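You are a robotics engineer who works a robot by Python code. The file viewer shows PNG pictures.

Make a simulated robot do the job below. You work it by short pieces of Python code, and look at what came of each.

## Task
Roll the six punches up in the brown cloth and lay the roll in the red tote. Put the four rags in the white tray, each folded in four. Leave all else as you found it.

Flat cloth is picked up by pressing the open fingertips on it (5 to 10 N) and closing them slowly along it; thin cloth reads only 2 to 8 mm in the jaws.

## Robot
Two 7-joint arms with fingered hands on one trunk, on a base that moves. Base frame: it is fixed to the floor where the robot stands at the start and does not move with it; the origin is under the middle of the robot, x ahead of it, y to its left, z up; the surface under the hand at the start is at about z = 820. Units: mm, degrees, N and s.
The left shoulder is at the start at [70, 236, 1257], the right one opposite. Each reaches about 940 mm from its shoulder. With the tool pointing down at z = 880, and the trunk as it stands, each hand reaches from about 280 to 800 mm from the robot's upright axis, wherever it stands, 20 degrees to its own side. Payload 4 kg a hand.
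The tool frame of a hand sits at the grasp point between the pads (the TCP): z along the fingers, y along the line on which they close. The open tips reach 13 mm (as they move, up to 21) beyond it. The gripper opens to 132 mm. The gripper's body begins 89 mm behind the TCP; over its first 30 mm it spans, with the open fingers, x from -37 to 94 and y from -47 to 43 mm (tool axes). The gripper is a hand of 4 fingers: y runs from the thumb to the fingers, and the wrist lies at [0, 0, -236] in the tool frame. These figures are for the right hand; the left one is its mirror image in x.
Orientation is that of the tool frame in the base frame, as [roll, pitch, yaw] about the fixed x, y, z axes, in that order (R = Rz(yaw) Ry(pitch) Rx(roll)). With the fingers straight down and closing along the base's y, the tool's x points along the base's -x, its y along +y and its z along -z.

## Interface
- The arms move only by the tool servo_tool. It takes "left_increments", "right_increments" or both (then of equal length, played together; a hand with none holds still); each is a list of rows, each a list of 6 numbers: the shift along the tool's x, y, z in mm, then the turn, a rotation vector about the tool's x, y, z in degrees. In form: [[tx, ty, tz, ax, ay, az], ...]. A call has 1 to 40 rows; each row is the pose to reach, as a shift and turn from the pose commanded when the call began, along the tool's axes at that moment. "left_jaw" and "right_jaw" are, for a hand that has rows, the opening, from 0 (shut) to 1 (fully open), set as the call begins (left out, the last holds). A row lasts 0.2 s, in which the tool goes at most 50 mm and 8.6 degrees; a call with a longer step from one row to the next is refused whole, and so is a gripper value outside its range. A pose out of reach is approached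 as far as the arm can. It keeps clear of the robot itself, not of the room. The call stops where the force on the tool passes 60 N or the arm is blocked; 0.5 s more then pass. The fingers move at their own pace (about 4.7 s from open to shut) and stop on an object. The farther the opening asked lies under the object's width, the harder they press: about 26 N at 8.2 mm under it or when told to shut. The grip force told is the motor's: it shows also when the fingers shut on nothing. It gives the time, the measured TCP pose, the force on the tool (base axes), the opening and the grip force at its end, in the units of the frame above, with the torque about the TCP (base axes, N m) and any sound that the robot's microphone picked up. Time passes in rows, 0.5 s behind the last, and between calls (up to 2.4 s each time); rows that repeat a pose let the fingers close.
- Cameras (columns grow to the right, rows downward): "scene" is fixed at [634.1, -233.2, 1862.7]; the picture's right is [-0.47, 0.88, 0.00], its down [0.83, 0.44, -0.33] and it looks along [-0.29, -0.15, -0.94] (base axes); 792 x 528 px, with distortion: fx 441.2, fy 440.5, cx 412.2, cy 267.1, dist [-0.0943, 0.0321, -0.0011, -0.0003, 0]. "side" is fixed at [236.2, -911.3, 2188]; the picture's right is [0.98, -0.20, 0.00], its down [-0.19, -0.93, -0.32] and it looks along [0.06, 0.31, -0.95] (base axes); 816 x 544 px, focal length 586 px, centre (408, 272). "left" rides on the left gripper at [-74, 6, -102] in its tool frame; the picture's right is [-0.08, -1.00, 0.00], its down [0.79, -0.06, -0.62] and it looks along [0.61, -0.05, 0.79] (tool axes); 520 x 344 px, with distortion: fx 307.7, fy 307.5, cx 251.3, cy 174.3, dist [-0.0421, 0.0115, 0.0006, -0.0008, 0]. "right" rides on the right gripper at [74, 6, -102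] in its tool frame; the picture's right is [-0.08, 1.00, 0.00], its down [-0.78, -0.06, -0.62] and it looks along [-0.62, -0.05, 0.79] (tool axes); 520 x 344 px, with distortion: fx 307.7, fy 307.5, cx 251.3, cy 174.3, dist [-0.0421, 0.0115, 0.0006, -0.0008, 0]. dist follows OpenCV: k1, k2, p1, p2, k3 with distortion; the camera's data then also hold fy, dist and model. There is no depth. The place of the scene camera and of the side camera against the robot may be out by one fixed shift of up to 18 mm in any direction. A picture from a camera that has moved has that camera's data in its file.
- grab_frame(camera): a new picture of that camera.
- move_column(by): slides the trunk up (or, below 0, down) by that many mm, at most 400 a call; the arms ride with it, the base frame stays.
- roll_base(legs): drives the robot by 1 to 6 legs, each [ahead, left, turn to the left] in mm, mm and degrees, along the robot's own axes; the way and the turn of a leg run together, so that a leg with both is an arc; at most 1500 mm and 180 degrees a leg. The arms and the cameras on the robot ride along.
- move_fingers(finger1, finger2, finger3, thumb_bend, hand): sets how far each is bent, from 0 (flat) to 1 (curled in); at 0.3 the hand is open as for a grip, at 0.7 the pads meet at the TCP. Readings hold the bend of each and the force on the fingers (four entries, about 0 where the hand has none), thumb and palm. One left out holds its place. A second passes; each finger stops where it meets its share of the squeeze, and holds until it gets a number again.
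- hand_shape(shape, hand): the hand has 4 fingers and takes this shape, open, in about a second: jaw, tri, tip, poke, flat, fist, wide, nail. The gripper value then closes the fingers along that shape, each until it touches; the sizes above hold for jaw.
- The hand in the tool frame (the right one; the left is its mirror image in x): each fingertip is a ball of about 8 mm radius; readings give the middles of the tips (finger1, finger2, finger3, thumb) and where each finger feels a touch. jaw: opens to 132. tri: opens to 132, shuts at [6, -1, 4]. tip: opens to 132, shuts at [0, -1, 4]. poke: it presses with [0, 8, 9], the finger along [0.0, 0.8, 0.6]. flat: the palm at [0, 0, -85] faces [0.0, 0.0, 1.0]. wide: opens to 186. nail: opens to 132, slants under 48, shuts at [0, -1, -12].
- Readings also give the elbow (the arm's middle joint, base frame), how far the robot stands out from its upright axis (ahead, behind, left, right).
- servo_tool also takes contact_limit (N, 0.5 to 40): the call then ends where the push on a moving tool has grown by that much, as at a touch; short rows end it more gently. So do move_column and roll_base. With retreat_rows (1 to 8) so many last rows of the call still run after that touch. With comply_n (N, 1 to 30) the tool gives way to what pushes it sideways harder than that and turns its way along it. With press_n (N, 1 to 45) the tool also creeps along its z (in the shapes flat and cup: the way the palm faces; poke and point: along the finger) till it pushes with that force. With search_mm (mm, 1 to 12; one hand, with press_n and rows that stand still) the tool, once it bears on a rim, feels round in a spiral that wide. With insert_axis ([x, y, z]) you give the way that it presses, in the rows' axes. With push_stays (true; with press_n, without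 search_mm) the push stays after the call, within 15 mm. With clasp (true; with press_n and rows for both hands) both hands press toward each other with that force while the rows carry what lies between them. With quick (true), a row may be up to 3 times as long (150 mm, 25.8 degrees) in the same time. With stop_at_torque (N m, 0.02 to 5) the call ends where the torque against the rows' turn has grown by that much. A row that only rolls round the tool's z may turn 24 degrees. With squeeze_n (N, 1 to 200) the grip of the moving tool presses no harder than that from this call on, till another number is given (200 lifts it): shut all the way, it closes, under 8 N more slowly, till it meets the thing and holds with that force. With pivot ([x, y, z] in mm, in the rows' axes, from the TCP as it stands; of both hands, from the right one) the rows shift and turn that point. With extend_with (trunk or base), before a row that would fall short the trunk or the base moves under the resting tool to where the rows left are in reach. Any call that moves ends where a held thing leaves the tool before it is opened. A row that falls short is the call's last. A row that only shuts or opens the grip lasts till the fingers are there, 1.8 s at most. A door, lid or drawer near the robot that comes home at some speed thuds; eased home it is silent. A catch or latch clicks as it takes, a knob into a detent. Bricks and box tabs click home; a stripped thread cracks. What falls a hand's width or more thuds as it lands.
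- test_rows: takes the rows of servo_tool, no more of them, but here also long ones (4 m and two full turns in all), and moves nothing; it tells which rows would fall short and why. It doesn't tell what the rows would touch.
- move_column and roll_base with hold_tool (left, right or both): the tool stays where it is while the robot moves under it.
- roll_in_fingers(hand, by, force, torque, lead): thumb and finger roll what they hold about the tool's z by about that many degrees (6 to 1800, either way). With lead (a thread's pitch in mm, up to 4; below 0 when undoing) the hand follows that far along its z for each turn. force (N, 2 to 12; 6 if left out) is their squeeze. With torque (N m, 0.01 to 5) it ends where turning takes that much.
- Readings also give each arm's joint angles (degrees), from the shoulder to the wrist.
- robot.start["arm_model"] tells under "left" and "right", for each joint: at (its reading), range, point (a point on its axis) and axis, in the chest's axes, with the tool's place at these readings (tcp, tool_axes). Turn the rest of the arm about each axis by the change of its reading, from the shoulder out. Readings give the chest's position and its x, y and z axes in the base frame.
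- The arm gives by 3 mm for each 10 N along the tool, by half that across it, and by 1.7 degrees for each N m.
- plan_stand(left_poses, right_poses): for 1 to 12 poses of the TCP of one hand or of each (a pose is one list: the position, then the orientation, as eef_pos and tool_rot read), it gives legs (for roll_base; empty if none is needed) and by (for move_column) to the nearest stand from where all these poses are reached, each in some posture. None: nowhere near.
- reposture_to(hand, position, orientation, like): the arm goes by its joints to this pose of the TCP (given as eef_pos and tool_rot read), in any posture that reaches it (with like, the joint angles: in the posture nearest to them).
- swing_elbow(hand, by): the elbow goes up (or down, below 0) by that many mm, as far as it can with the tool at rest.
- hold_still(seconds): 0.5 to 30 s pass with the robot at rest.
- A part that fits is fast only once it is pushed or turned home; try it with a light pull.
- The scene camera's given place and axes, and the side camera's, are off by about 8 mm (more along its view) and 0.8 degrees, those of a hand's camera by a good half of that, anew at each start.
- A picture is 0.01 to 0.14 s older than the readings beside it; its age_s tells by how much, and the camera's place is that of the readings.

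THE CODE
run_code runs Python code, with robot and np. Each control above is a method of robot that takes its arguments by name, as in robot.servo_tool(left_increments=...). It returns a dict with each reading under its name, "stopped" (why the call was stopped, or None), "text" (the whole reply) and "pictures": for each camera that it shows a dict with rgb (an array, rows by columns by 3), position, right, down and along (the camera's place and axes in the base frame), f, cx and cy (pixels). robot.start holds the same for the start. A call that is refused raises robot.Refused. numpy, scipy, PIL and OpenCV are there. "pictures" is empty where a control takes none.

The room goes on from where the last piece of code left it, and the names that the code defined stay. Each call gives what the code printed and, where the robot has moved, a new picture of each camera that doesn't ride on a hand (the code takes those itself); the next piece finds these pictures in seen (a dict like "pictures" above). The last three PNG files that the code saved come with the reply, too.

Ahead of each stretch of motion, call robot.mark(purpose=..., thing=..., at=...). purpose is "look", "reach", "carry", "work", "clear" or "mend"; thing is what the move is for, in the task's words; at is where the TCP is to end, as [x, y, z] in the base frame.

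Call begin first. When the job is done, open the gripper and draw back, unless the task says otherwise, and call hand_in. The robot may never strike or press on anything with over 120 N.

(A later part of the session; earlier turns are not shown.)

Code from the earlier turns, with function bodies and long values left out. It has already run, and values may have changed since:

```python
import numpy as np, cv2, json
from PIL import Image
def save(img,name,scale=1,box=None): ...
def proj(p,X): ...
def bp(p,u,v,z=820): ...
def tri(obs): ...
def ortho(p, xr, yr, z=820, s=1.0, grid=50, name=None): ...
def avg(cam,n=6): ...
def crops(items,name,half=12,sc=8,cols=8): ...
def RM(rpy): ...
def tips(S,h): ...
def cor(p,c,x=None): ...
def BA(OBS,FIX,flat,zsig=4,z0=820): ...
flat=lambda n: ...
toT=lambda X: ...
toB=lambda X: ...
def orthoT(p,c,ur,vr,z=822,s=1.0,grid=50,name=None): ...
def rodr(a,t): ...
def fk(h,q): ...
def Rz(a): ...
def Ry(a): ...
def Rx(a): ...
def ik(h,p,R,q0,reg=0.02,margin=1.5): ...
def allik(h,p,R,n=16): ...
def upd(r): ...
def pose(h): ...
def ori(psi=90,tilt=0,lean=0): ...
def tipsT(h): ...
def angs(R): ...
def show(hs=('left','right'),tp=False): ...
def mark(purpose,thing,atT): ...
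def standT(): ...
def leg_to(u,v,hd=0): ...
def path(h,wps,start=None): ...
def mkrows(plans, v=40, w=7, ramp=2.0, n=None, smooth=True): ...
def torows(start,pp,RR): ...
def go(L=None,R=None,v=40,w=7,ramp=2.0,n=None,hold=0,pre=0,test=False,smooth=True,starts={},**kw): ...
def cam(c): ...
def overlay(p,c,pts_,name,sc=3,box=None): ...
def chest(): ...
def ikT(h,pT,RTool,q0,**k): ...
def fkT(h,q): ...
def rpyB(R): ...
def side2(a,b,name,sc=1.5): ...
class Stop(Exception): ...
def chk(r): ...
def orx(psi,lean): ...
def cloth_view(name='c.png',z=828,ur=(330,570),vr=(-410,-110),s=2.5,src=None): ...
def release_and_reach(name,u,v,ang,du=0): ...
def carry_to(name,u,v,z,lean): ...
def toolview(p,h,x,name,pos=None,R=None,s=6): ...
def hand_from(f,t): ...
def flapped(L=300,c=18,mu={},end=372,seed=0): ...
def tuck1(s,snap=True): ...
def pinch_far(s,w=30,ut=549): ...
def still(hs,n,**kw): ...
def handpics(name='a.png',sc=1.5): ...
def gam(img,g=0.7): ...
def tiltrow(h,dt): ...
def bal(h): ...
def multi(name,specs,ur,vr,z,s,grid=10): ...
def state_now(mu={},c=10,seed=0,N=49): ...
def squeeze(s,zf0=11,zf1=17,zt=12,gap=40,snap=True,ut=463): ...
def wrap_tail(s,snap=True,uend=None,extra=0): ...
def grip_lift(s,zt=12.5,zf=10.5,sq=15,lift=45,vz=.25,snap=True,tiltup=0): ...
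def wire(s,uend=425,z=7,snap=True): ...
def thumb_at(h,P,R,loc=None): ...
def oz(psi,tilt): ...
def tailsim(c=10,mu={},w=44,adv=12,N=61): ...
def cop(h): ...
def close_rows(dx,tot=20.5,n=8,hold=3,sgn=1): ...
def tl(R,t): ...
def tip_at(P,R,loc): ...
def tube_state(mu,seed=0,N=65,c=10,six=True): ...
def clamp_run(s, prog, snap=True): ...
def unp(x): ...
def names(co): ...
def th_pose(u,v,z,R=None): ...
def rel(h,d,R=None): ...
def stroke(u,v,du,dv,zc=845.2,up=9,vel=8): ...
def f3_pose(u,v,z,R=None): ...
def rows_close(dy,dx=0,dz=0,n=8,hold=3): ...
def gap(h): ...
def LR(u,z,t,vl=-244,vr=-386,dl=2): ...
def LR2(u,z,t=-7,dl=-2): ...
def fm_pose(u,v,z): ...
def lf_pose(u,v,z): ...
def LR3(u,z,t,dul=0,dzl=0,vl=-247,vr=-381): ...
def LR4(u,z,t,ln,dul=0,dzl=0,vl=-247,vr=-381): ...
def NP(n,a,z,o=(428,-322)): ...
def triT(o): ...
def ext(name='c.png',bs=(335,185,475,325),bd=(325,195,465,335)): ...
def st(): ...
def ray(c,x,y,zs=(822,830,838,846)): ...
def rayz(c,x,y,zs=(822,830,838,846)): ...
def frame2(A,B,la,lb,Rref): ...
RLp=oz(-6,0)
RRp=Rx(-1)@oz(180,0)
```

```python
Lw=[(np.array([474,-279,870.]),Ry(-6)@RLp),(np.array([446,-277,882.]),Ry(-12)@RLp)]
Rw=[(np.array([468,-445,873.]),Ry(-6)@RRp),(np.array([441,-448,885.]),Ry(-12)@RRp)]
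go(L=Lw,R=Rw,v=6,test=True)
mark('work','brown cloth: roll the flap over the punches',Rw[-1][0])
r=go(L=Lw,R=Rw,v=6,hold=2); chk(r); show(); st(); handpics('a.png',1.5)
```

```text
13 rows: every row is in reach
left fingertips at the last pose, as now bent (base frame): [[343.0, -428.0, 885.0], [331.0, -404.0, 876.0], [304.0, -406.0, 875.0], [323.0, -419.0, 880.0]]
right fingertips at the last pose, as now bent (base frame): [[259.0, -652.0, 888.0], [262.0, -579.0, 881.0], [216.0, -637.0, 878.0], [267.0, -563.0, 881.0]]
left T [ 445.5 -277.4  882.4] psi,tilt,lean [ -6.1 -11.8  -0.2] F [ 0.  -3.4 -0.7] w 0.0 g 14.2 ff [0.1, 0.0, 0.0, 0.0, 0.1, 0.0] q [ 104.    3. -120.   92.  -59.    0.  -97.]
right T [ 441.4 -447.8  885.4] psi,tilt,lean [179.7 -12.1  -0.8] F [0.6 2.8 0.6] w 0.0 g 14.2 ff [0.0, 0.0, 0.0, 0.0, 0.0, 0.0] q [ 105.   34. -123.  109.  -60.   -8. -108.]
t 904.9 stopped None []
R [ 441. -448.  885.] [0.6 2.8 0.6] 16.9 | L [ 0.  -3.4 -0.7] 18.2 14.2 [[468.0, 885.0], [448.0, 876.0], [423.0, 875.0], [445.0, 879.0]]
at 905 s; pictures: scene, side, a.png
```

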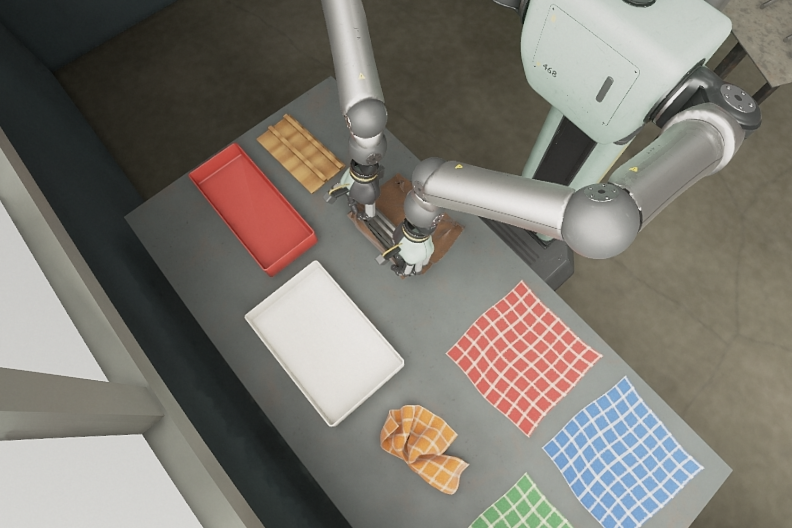

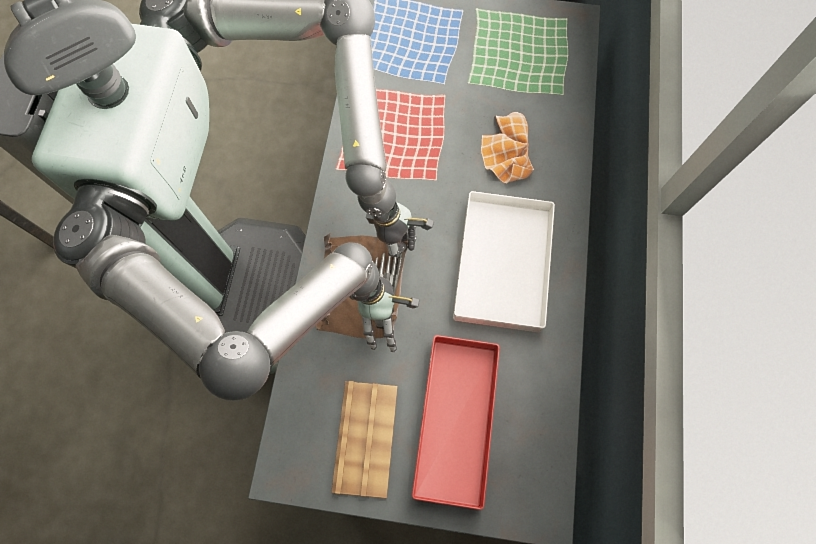

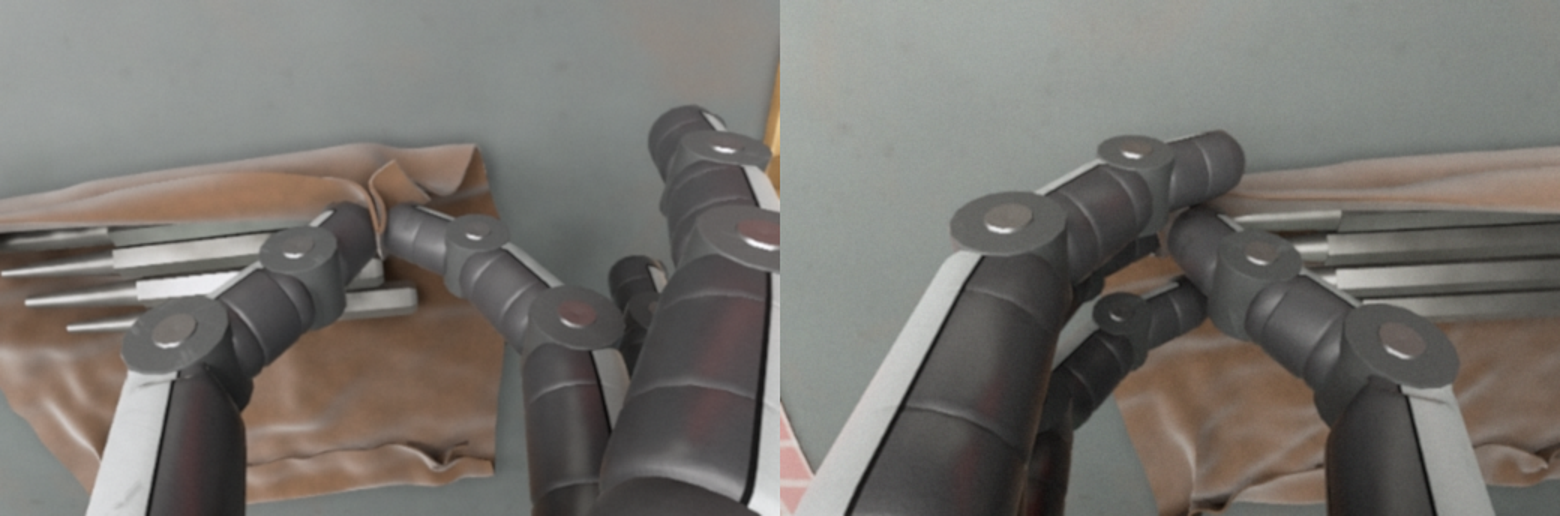

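```python
Lw=[(np.array([430,-278,898.]),Ry(-16)@RLp),(np.array([410,-279,906.]),Ry(-20)@RLp)]
Rw=[(np.array([426,-446,901.]),Ry(-16)@RRp),(np.array([406,-445,909.]),Ry(-20)@RRp)]
r=go(L=Lw,R=Rw,v=6,hold=2); chk(r); show(); st(); handpics('a.png',1.5); ext('c.png',bs=(320,160,480,320),bd=(300,200,460,360))
```

```text
left T [ 409.8 -279.   906.6] psi,tilt,lean [ -5.8 -19.6   0.2] F [ 0.1 -1.2 -0.4] w 0.0 g 14.0 ff [0.0, 0.0, 0.0, 0.0, 0.0, 0.1] q [ 107.    2. -119.  105.  -63.  -10.  -84.]
right T [ 405.3 -445.6  908.8] psi,tilt,lean [179.7 -19.8  -1.3] F [0.6 1.  0.5] w 0.0 g 13.9 ff [0.0, 0.0, 0.0, 0.0, 0.1, 0.0] q [ 108.   37. -124.  123.  -62.  -19.  -99.]
t 907.5 stopped None []
R [ 405. -446.  909.] [0.6 1.  0.5] 16.9 | L [ 0.1 -1.2 -0.4] 18.2 14.0 [[432.0, 912.0], [413.0, 900.0], [388.0, 897.0], [410.0, 903.0]]
at 908 s; pictures: scene, side, a.png, c.png
```

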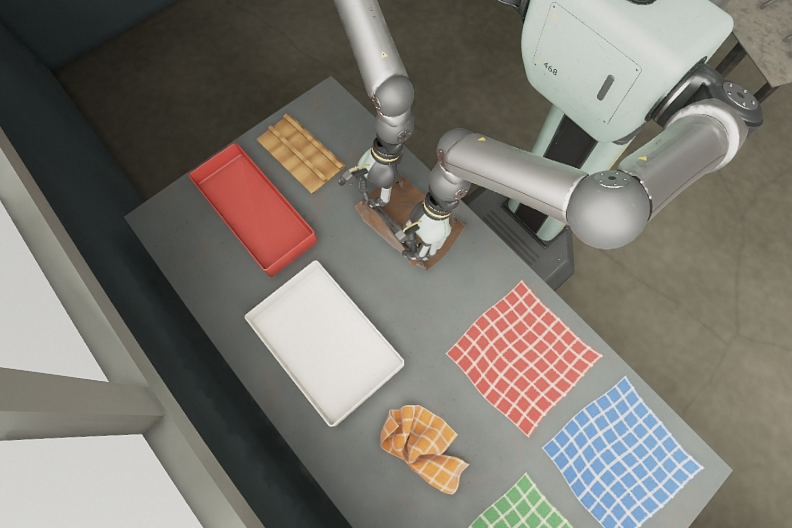

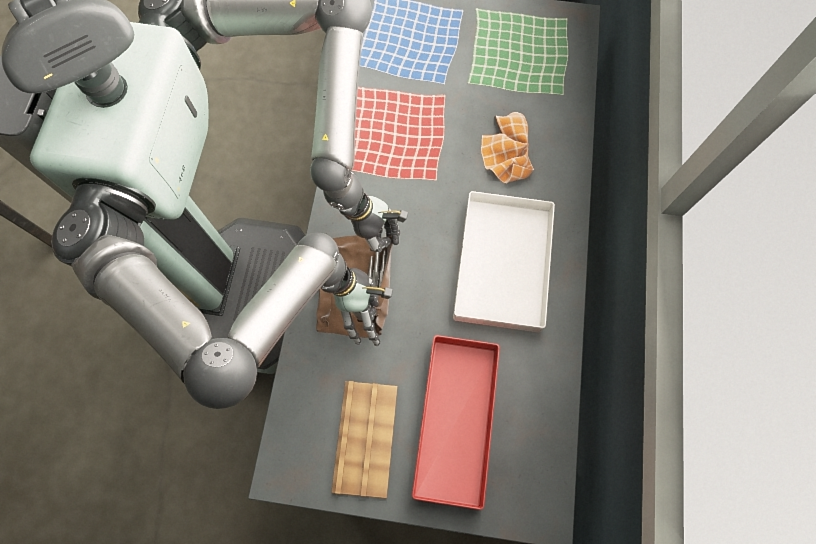

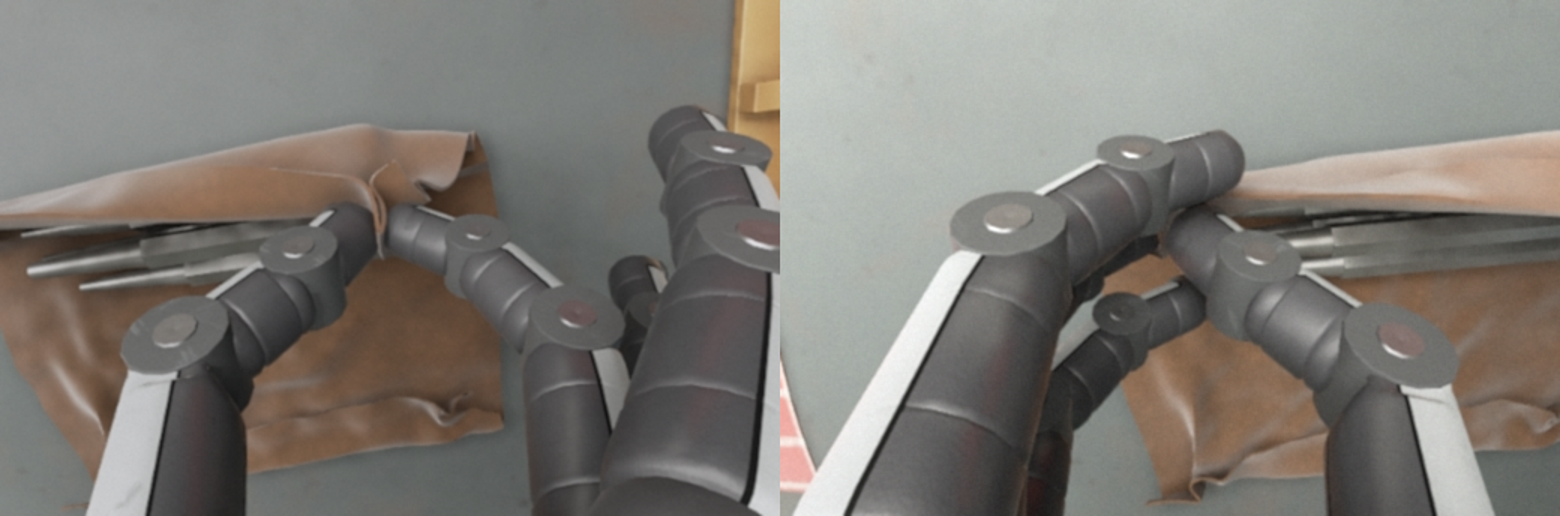

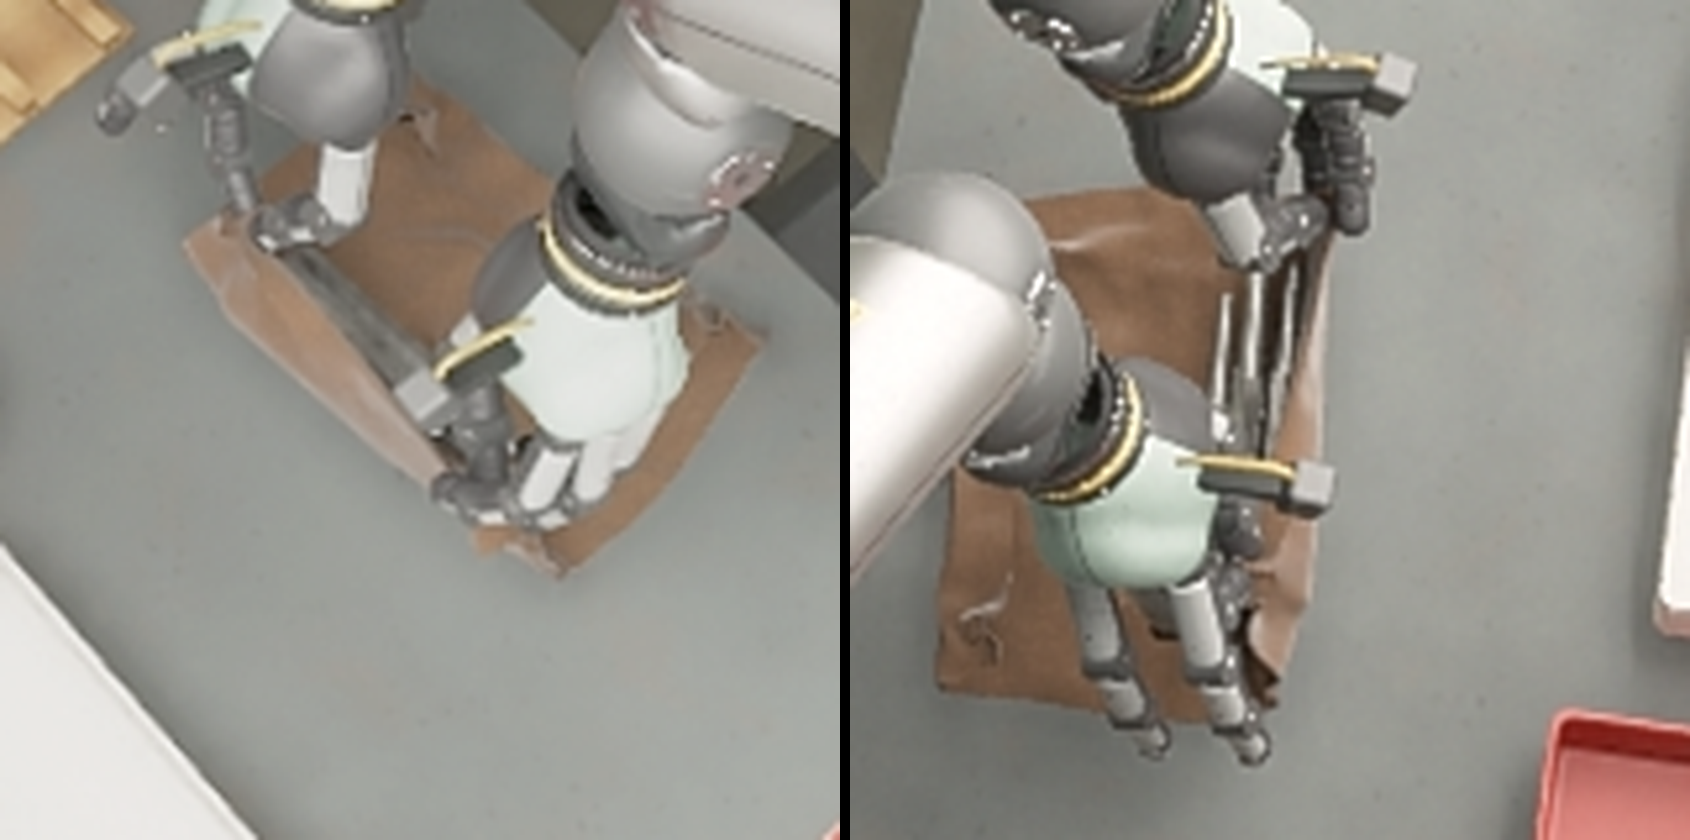

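```python
ps=avg('scene',3); pd=avg('side',3); pa=cam('right'); pl=cam('left')
ims=[orthoT(p,c,(230,520),(-520,-220),z=828,s=2.6,grid=20) for p,c in [(ps,'scene'),(pd,'side'),(pa,'right'),(pl,'left')]]
W,H=ims[0].size
im=Image.new('RGB',(2*W+8,2*H+8))
for i,x in enumerate(ims): im.paste(x,((i%2)*(W+8),(i//2)*(H+8)))
Image.fromarray(gam(np.array(im),.8)).save('b.png')
def quad(ur,vr,z=828,s=2.6,name='b.png',grid=20,cs=('scene','side','right','left'),g=.8):
    ims=[orthoT(avg(c,3) if c in('scene','side') else cam(c),c,ur,vr,z=z,s=s,grid=grid) for c in cs]
    W,H=ims[0].size; nr=(len(ims)+1)//2
    im=Image.new('RGB',(min(2,len(ims))*(W+8),nr*(H+8)))
    for i,x in enumerate(ims): im.paste(x,((i%2)*(W+8),(i//2)*(H+8)))
    Image.fromarray(gam(np.array(im),g)).save(name)
```

```text
at 908 s; pictures: b.png
```

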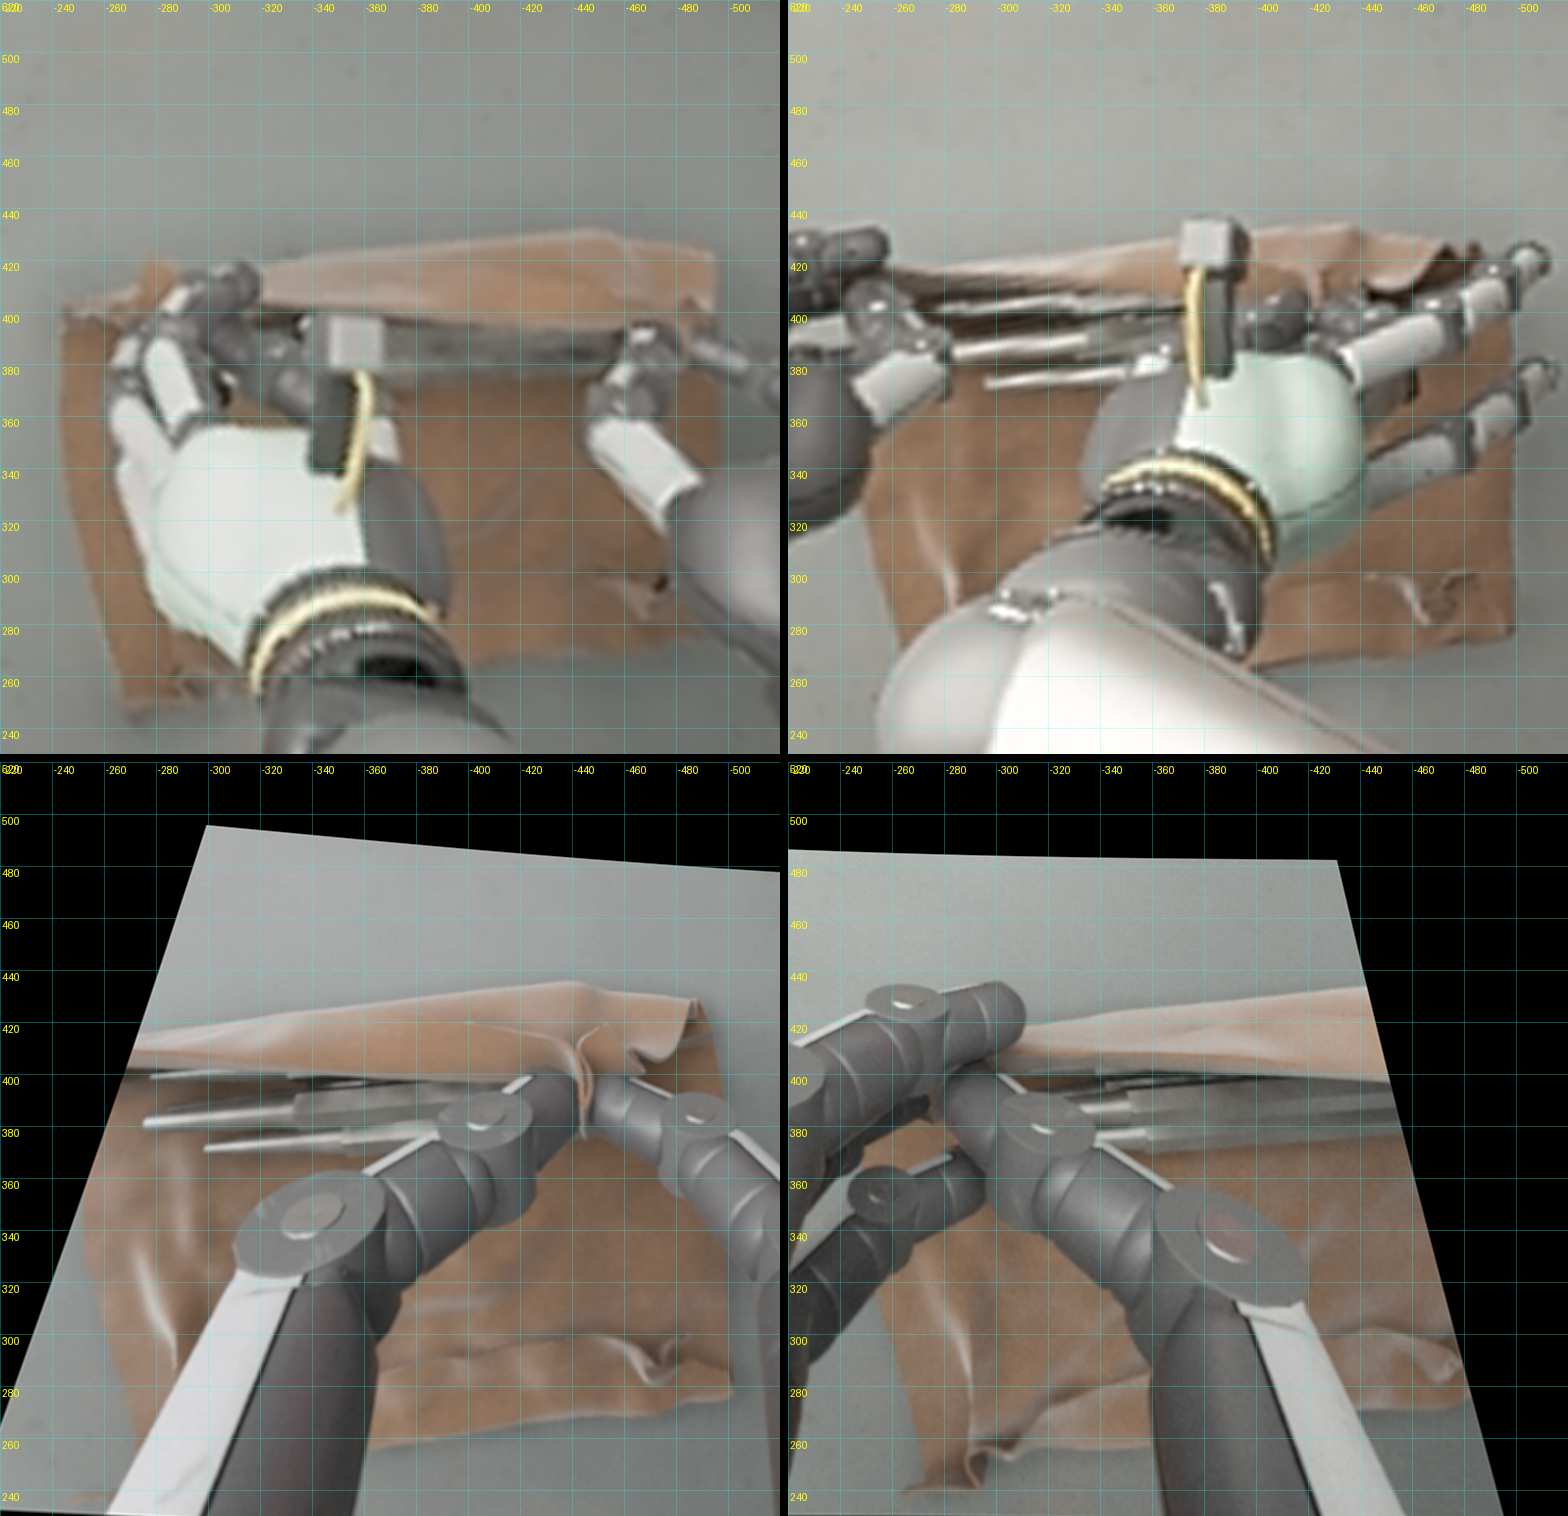

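```python
Lw=[(np.array([384,-277,890.]),Ry(-24)@RLp),(np.array([362,-275,862.]),Ry(-26)@RLp),(np.array([351,-274,847.]),Ry(-26)@RLp)]
Rw=[(np.array([384,-447,893.]),Ry(-24)@RRp),(np.array([366,-450,865.]),Ry(-26)@RRp),(np.array([357,-452,849.]),Ry(-26)@RRp)]
go(L=Lw,R=Rw,v=8,test=True)
```

```text
13 rows: every row is in reach
left fingertips at the last pose, as now bent (base frame): [[255.0, -392.0, 854.0], [245.0, -369.0, 840.0], [218.0, -373.0, 834.0], [236.0, -384.0, 843.0]]
right fingertips at the last pose, as now bent (base frame): [[178.0, -627.0, 857.0], [183.0, -554.0, 845.0], [139.0, -612.0, 836.0], [189.0, -538.0, 845.0]]
at 908 s; pictures: scene, side
```

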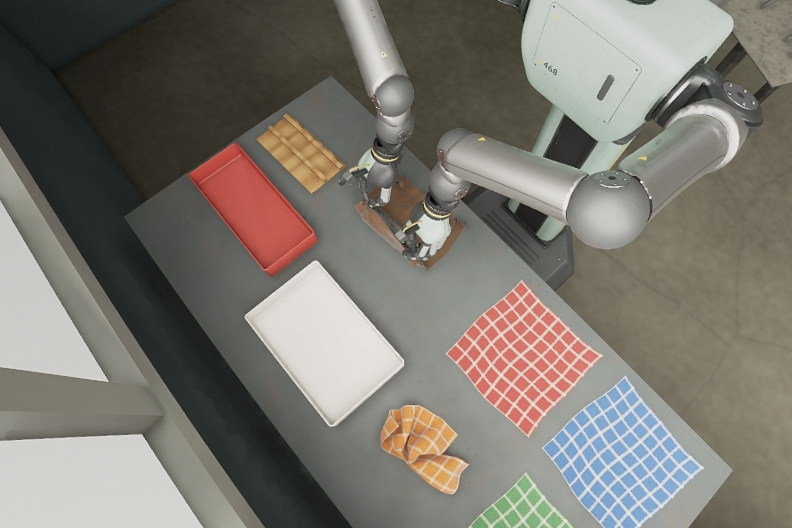

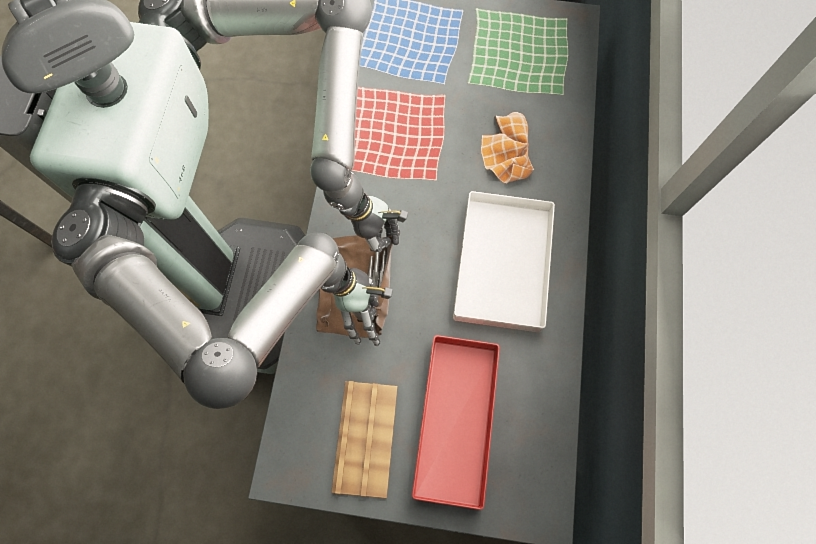

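```python
mark('work','brown cloth: roll the flap over the punches',Rw[-1][0])
r=go(L=Lw,R=Rw,v=8,hold=2); chk(r); show(); st(); handpics('a.png',1.5); quad((230,470),(-520,-220),z=835)
```

```text
left T [ 350.2 -275.6  846.2] psi,tilt,lean [ -6.4 -26.3  -0.2] F [ 0.1 -5.   1.8] w 0.0 g 13.5 ff [0.0, 0.1, 0.1, 0.1, 0.0, 0.0] q [ 100.   -4. -124.  113.  -65.  -28.  -70.]
right T [ 356.9 -449.8  848.9] psi,tilt,lean [179.4 -26.3  -0.9] F [-0.4  5.4  1.8] w 0.0 g 14.1 ff [0.1, 0.0, 0.0, 0.0, 0.0, 0.0] q [  97.   40. -126.  130.  -59.  -42.  -96.]
t 910.6 stopped None []
R [ 357. -450.  849.] [-0.4  5.4  1.8] 16.9 | L [ 0.1 -5.   1.8] 18.2 13.5 [[370.0, 854.0], [354.0, 840.0], [330.0, 834.0], [351.0, 843.0]]
at 915 s; pictures: scene, side, a.png, b.png
```

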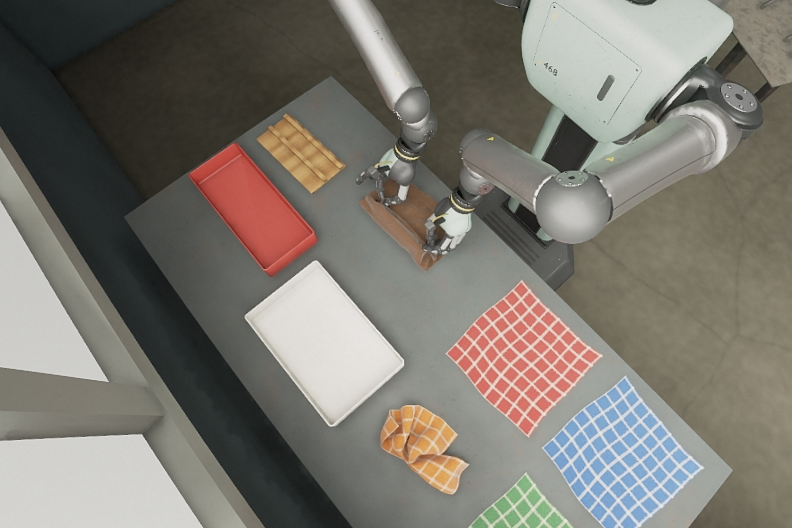

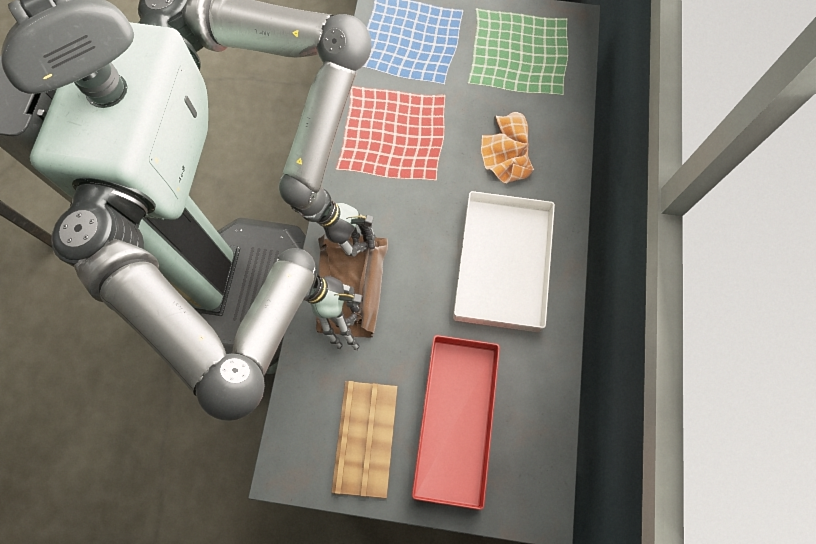

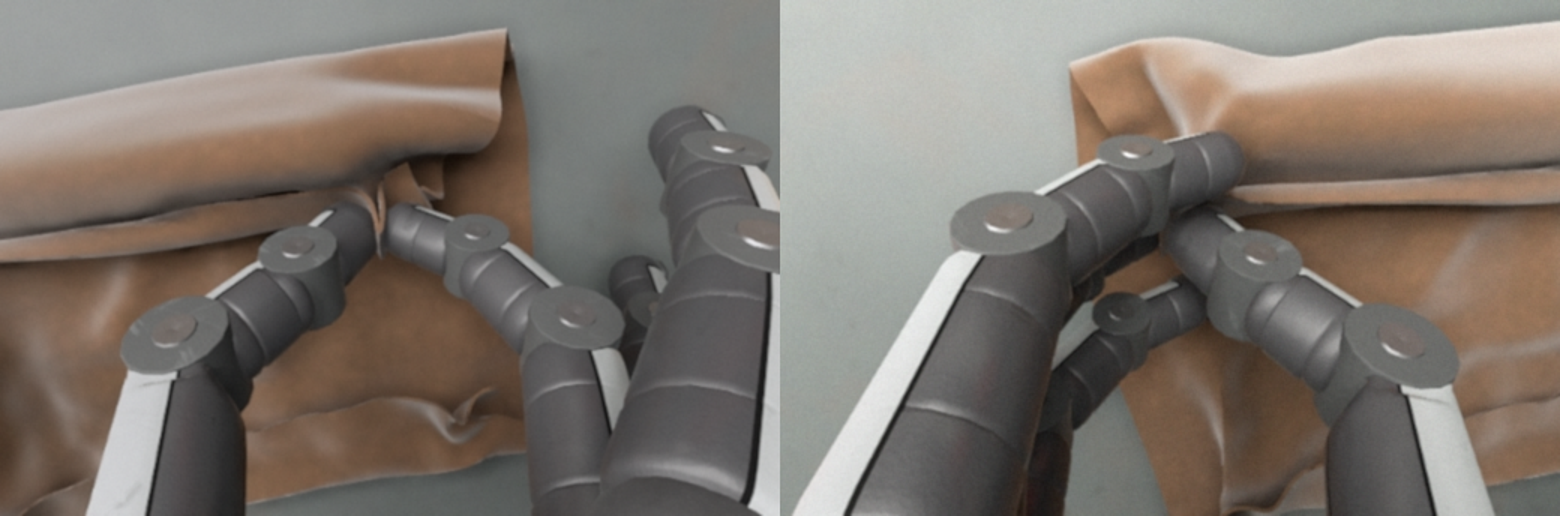

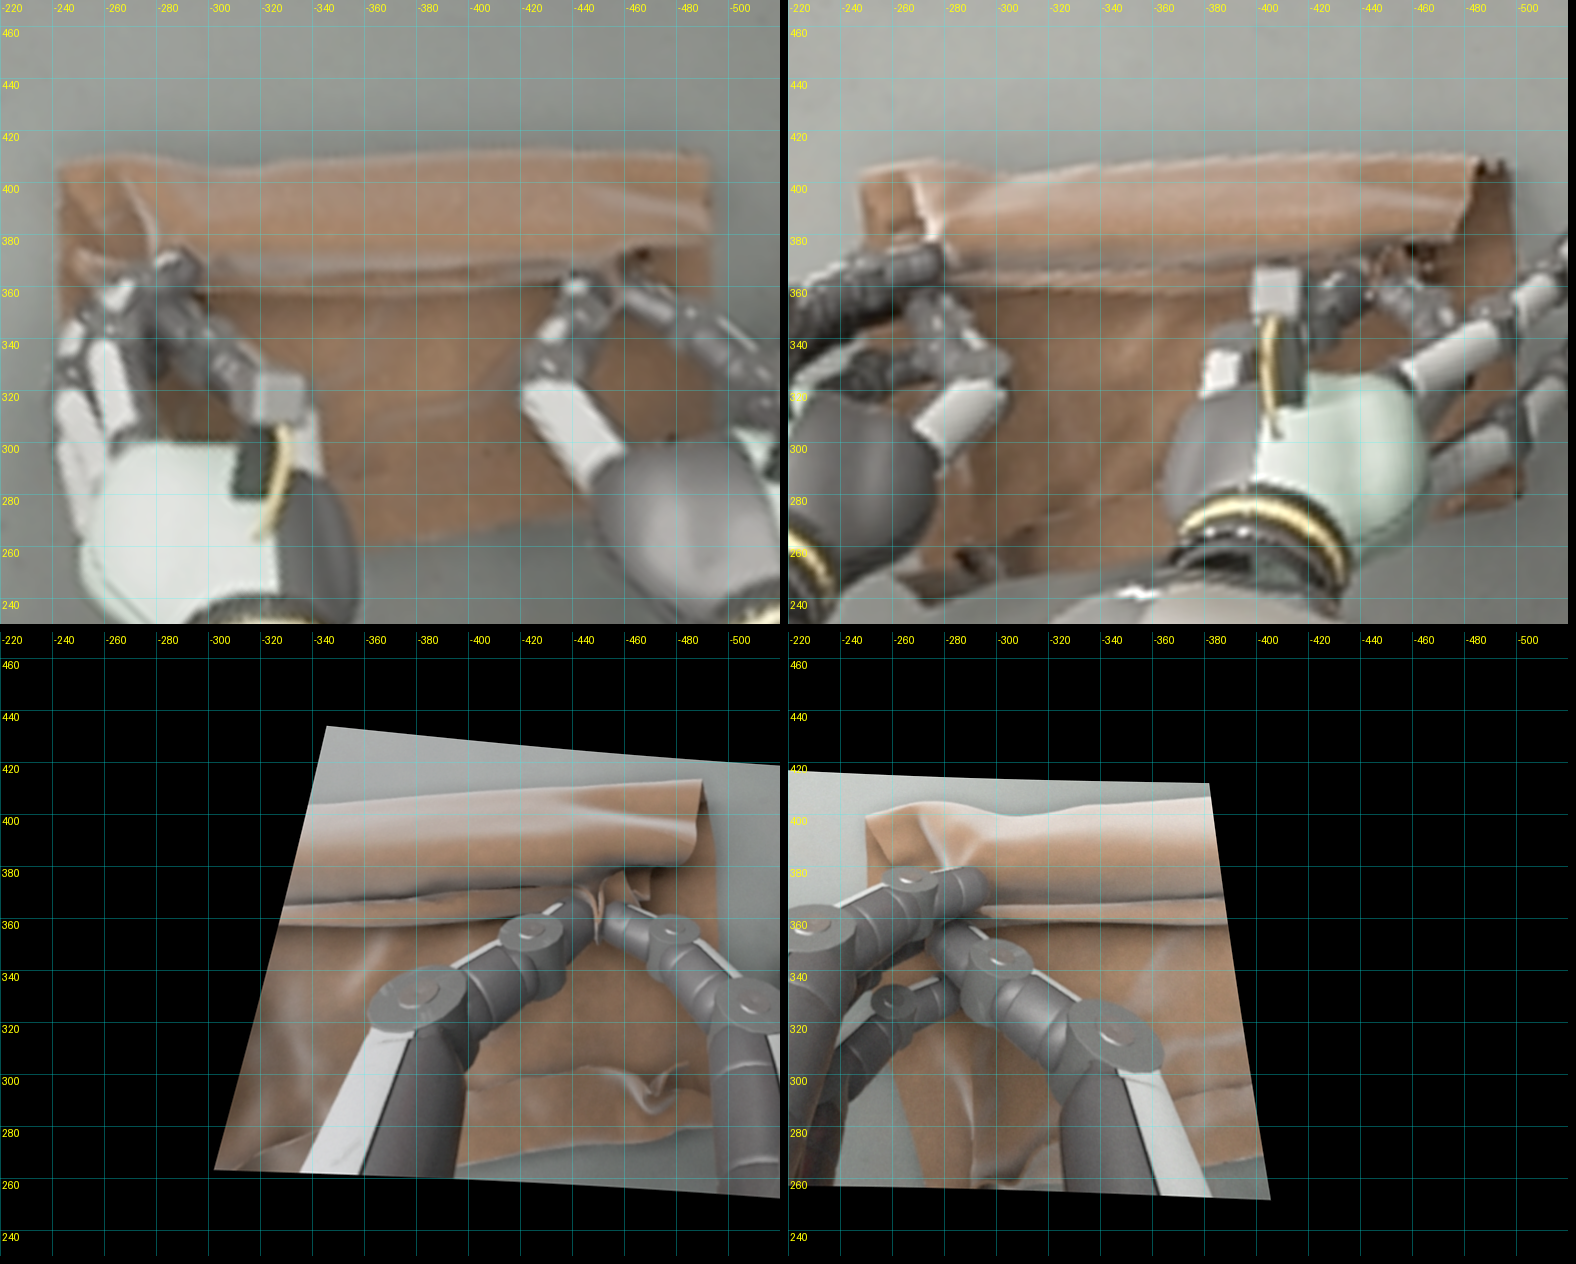

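```python
mark('clear','brown cloth: let go of the flap',[357,-462,852])
r=go(L=[rel('left',(0,3,0)),rel('left',(-1,10,1))],R=[rel('right',(0,-3,0)),rel('right',(-1,-10,1))],n=6,left_jaw=0.22,right_jaw=0.22,hold=1); chk(r); st()
RL0=oz(-6,0); RR0=oz(180,0)
Lw=[rel('left',(-14,4,22)),(np.array([290,-268,885.]),Ry(-10)@RL0),(np.array([262,-280,880.]),RL0)]
Rw=[rel('right',(-14,-4,22)),(np.array([310,-470,885.]),Ry(-10)@RR0),(np.array([290,-470,880.]),RR0)]
mark('reach','brown cloth: tail corners',Rw[-1][0])
r=go(L=Lw,R=Rw,v=15,left_jaw=0.3,right_jaw=0.3); chk(r); show(); handpics('a.png',1.5); quad((215,440),(-520,-220),z=826)
```

```text
R [ 357. -461.  850.] [0.1 0.8 0.8] 46.4 | L [-0.1 -0.3  0.3] 47.0 0.0 [[376.0, 854.0], [355.0, 844.0], [335.0, 833.0], [350.0, 843.0]]
left T [ 262.1 -280.6  880.3] psi,tilt,lean [-5.8 -0.1 -0. ] F [ 0.  -0.1  0.6] w 39.1 g 0.0 ff [0.0, 0.0, 0.0, 0.0, 0.0, 0.0] q [ 101.    4. -114.  116.  -64.    0.  -76.]
right T [ 289.7 -469.9  880.2] psi,tilt,lean [180.    0.1  -0. ] F [0.1 0.5 1.7] w 39.1 g 0.1 ff [0.0, 0.1, 0.0, 0.0, 0.0, 0.1] q [ 101.   46. -118.  128.  -70.   -6. -101.]
t 921.3 stopped None []
at 921 s; pictures: scene, side, a.png, b.png
```

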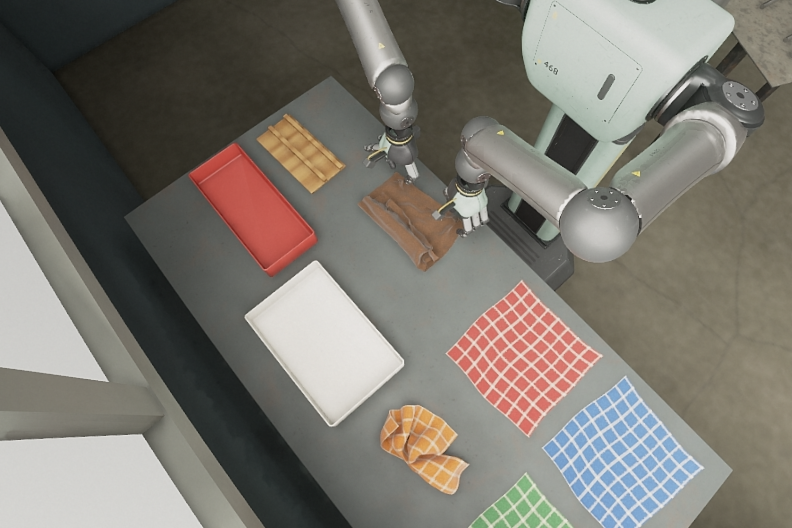

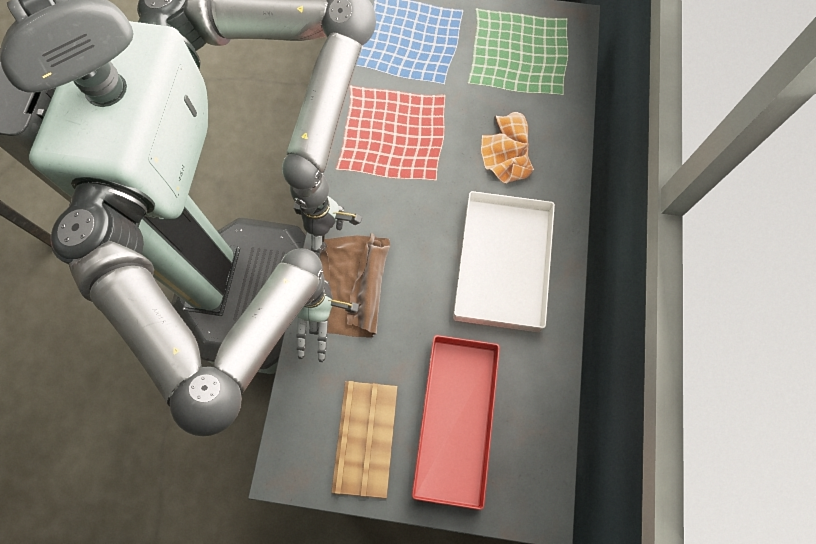

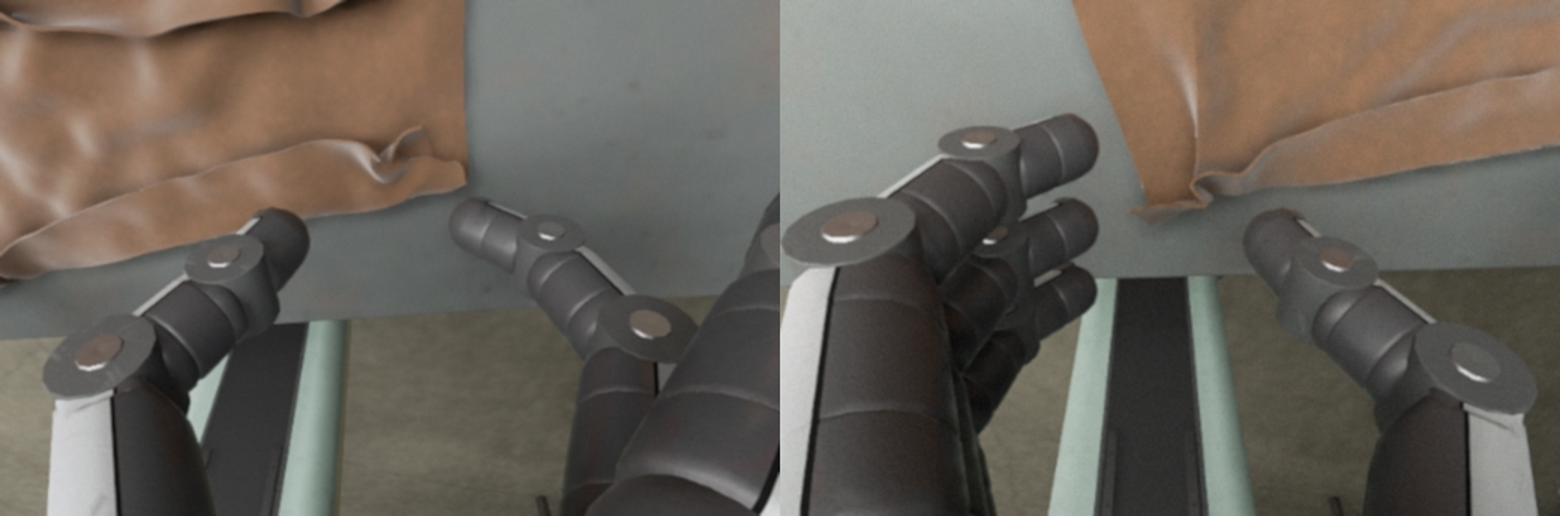

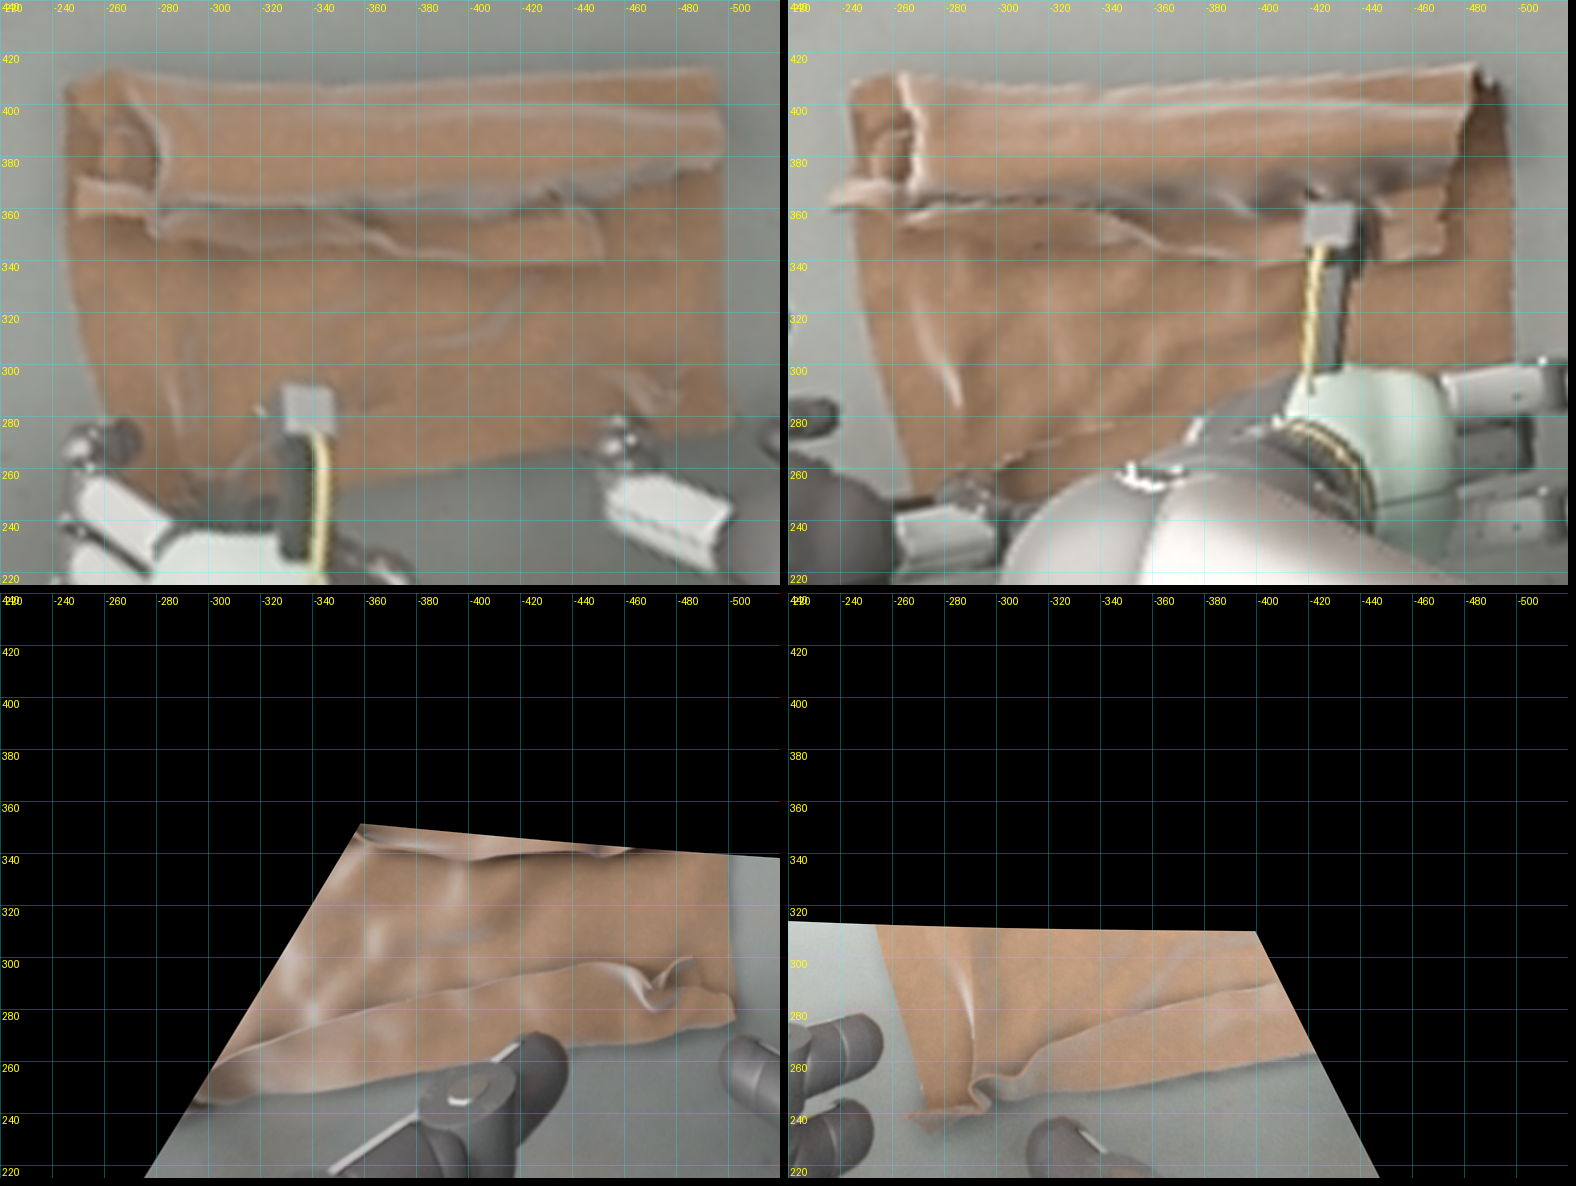

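```python
RL0=oz(2,0); RR0=oz(186,0)
Lw=[(np.array([252,-291,858.]),RL0),(np.array([250,-292,838.]),RL0)]
Rw=[(np.array([289,-471,858.]),RR0),(np.array([288,-471,840.]),RR0)]
mark('reach','brown cloth: tail corners',Rw[-1][0])
r=go(L=Lw,R=Rw,v=10,left_jaw=0.24,right_jaw=0.24,hold=1); chk(r); show(tp=True); handpics('a.png',1.5)
```

```text
left T [ 249.7 -291.5  837.3] psi,tilt,lean [2.1 0.  0.1] F [ 0.1 -0.2  0.7] w 33.3 g 0.1 ff [0.0, 0.1, 0.0, 0.0, 0.0, 0.0] q [  95.    0. -117.  112.  -63.   -5.  -68.]
   tips [[-24.1, 24.3, 4.9], [0.3, 24.0, 4.7], [22.6, 23.9, 4.8], [-0.5, -25.1, 2.5]] bend [0.61, 0.6, 0.6, 0.6] T [[272.9, -266.3, 832.4], [248.5, -267.5, 832.6], [226.2, -268.4, 832.5], [251.1, -316.5, 834.8]]
right T [ 288.4 -471.1  840.4] psi,tilt,lean [-174.2    0.1   -0.1] F [-0.1  0.6  1.6] w 31.3 g 0.0 ff [0.1, 0.0, 0.0, 0.0, 0.0, 0.0] q [  96.   45. -120.  125.  -66.  -11. -109.]
   tips [[22.6, 96.3, -6.0], [-0.1, 23.4, 5.0], [-22.5, 101.2, -10.9], [-0.2, -25.0, 2.3]] bend [0.07, 0.61, 0.02, 0.6] T [[320.6, -564.6, 846.5], [290.7, -494.4, 835.4], [276.3, -574.0, 851.5], [285.7, -446.2, 838.1]]
t 923.1 stopped None []
at 923 s; pictures: scene, side, a.png
```

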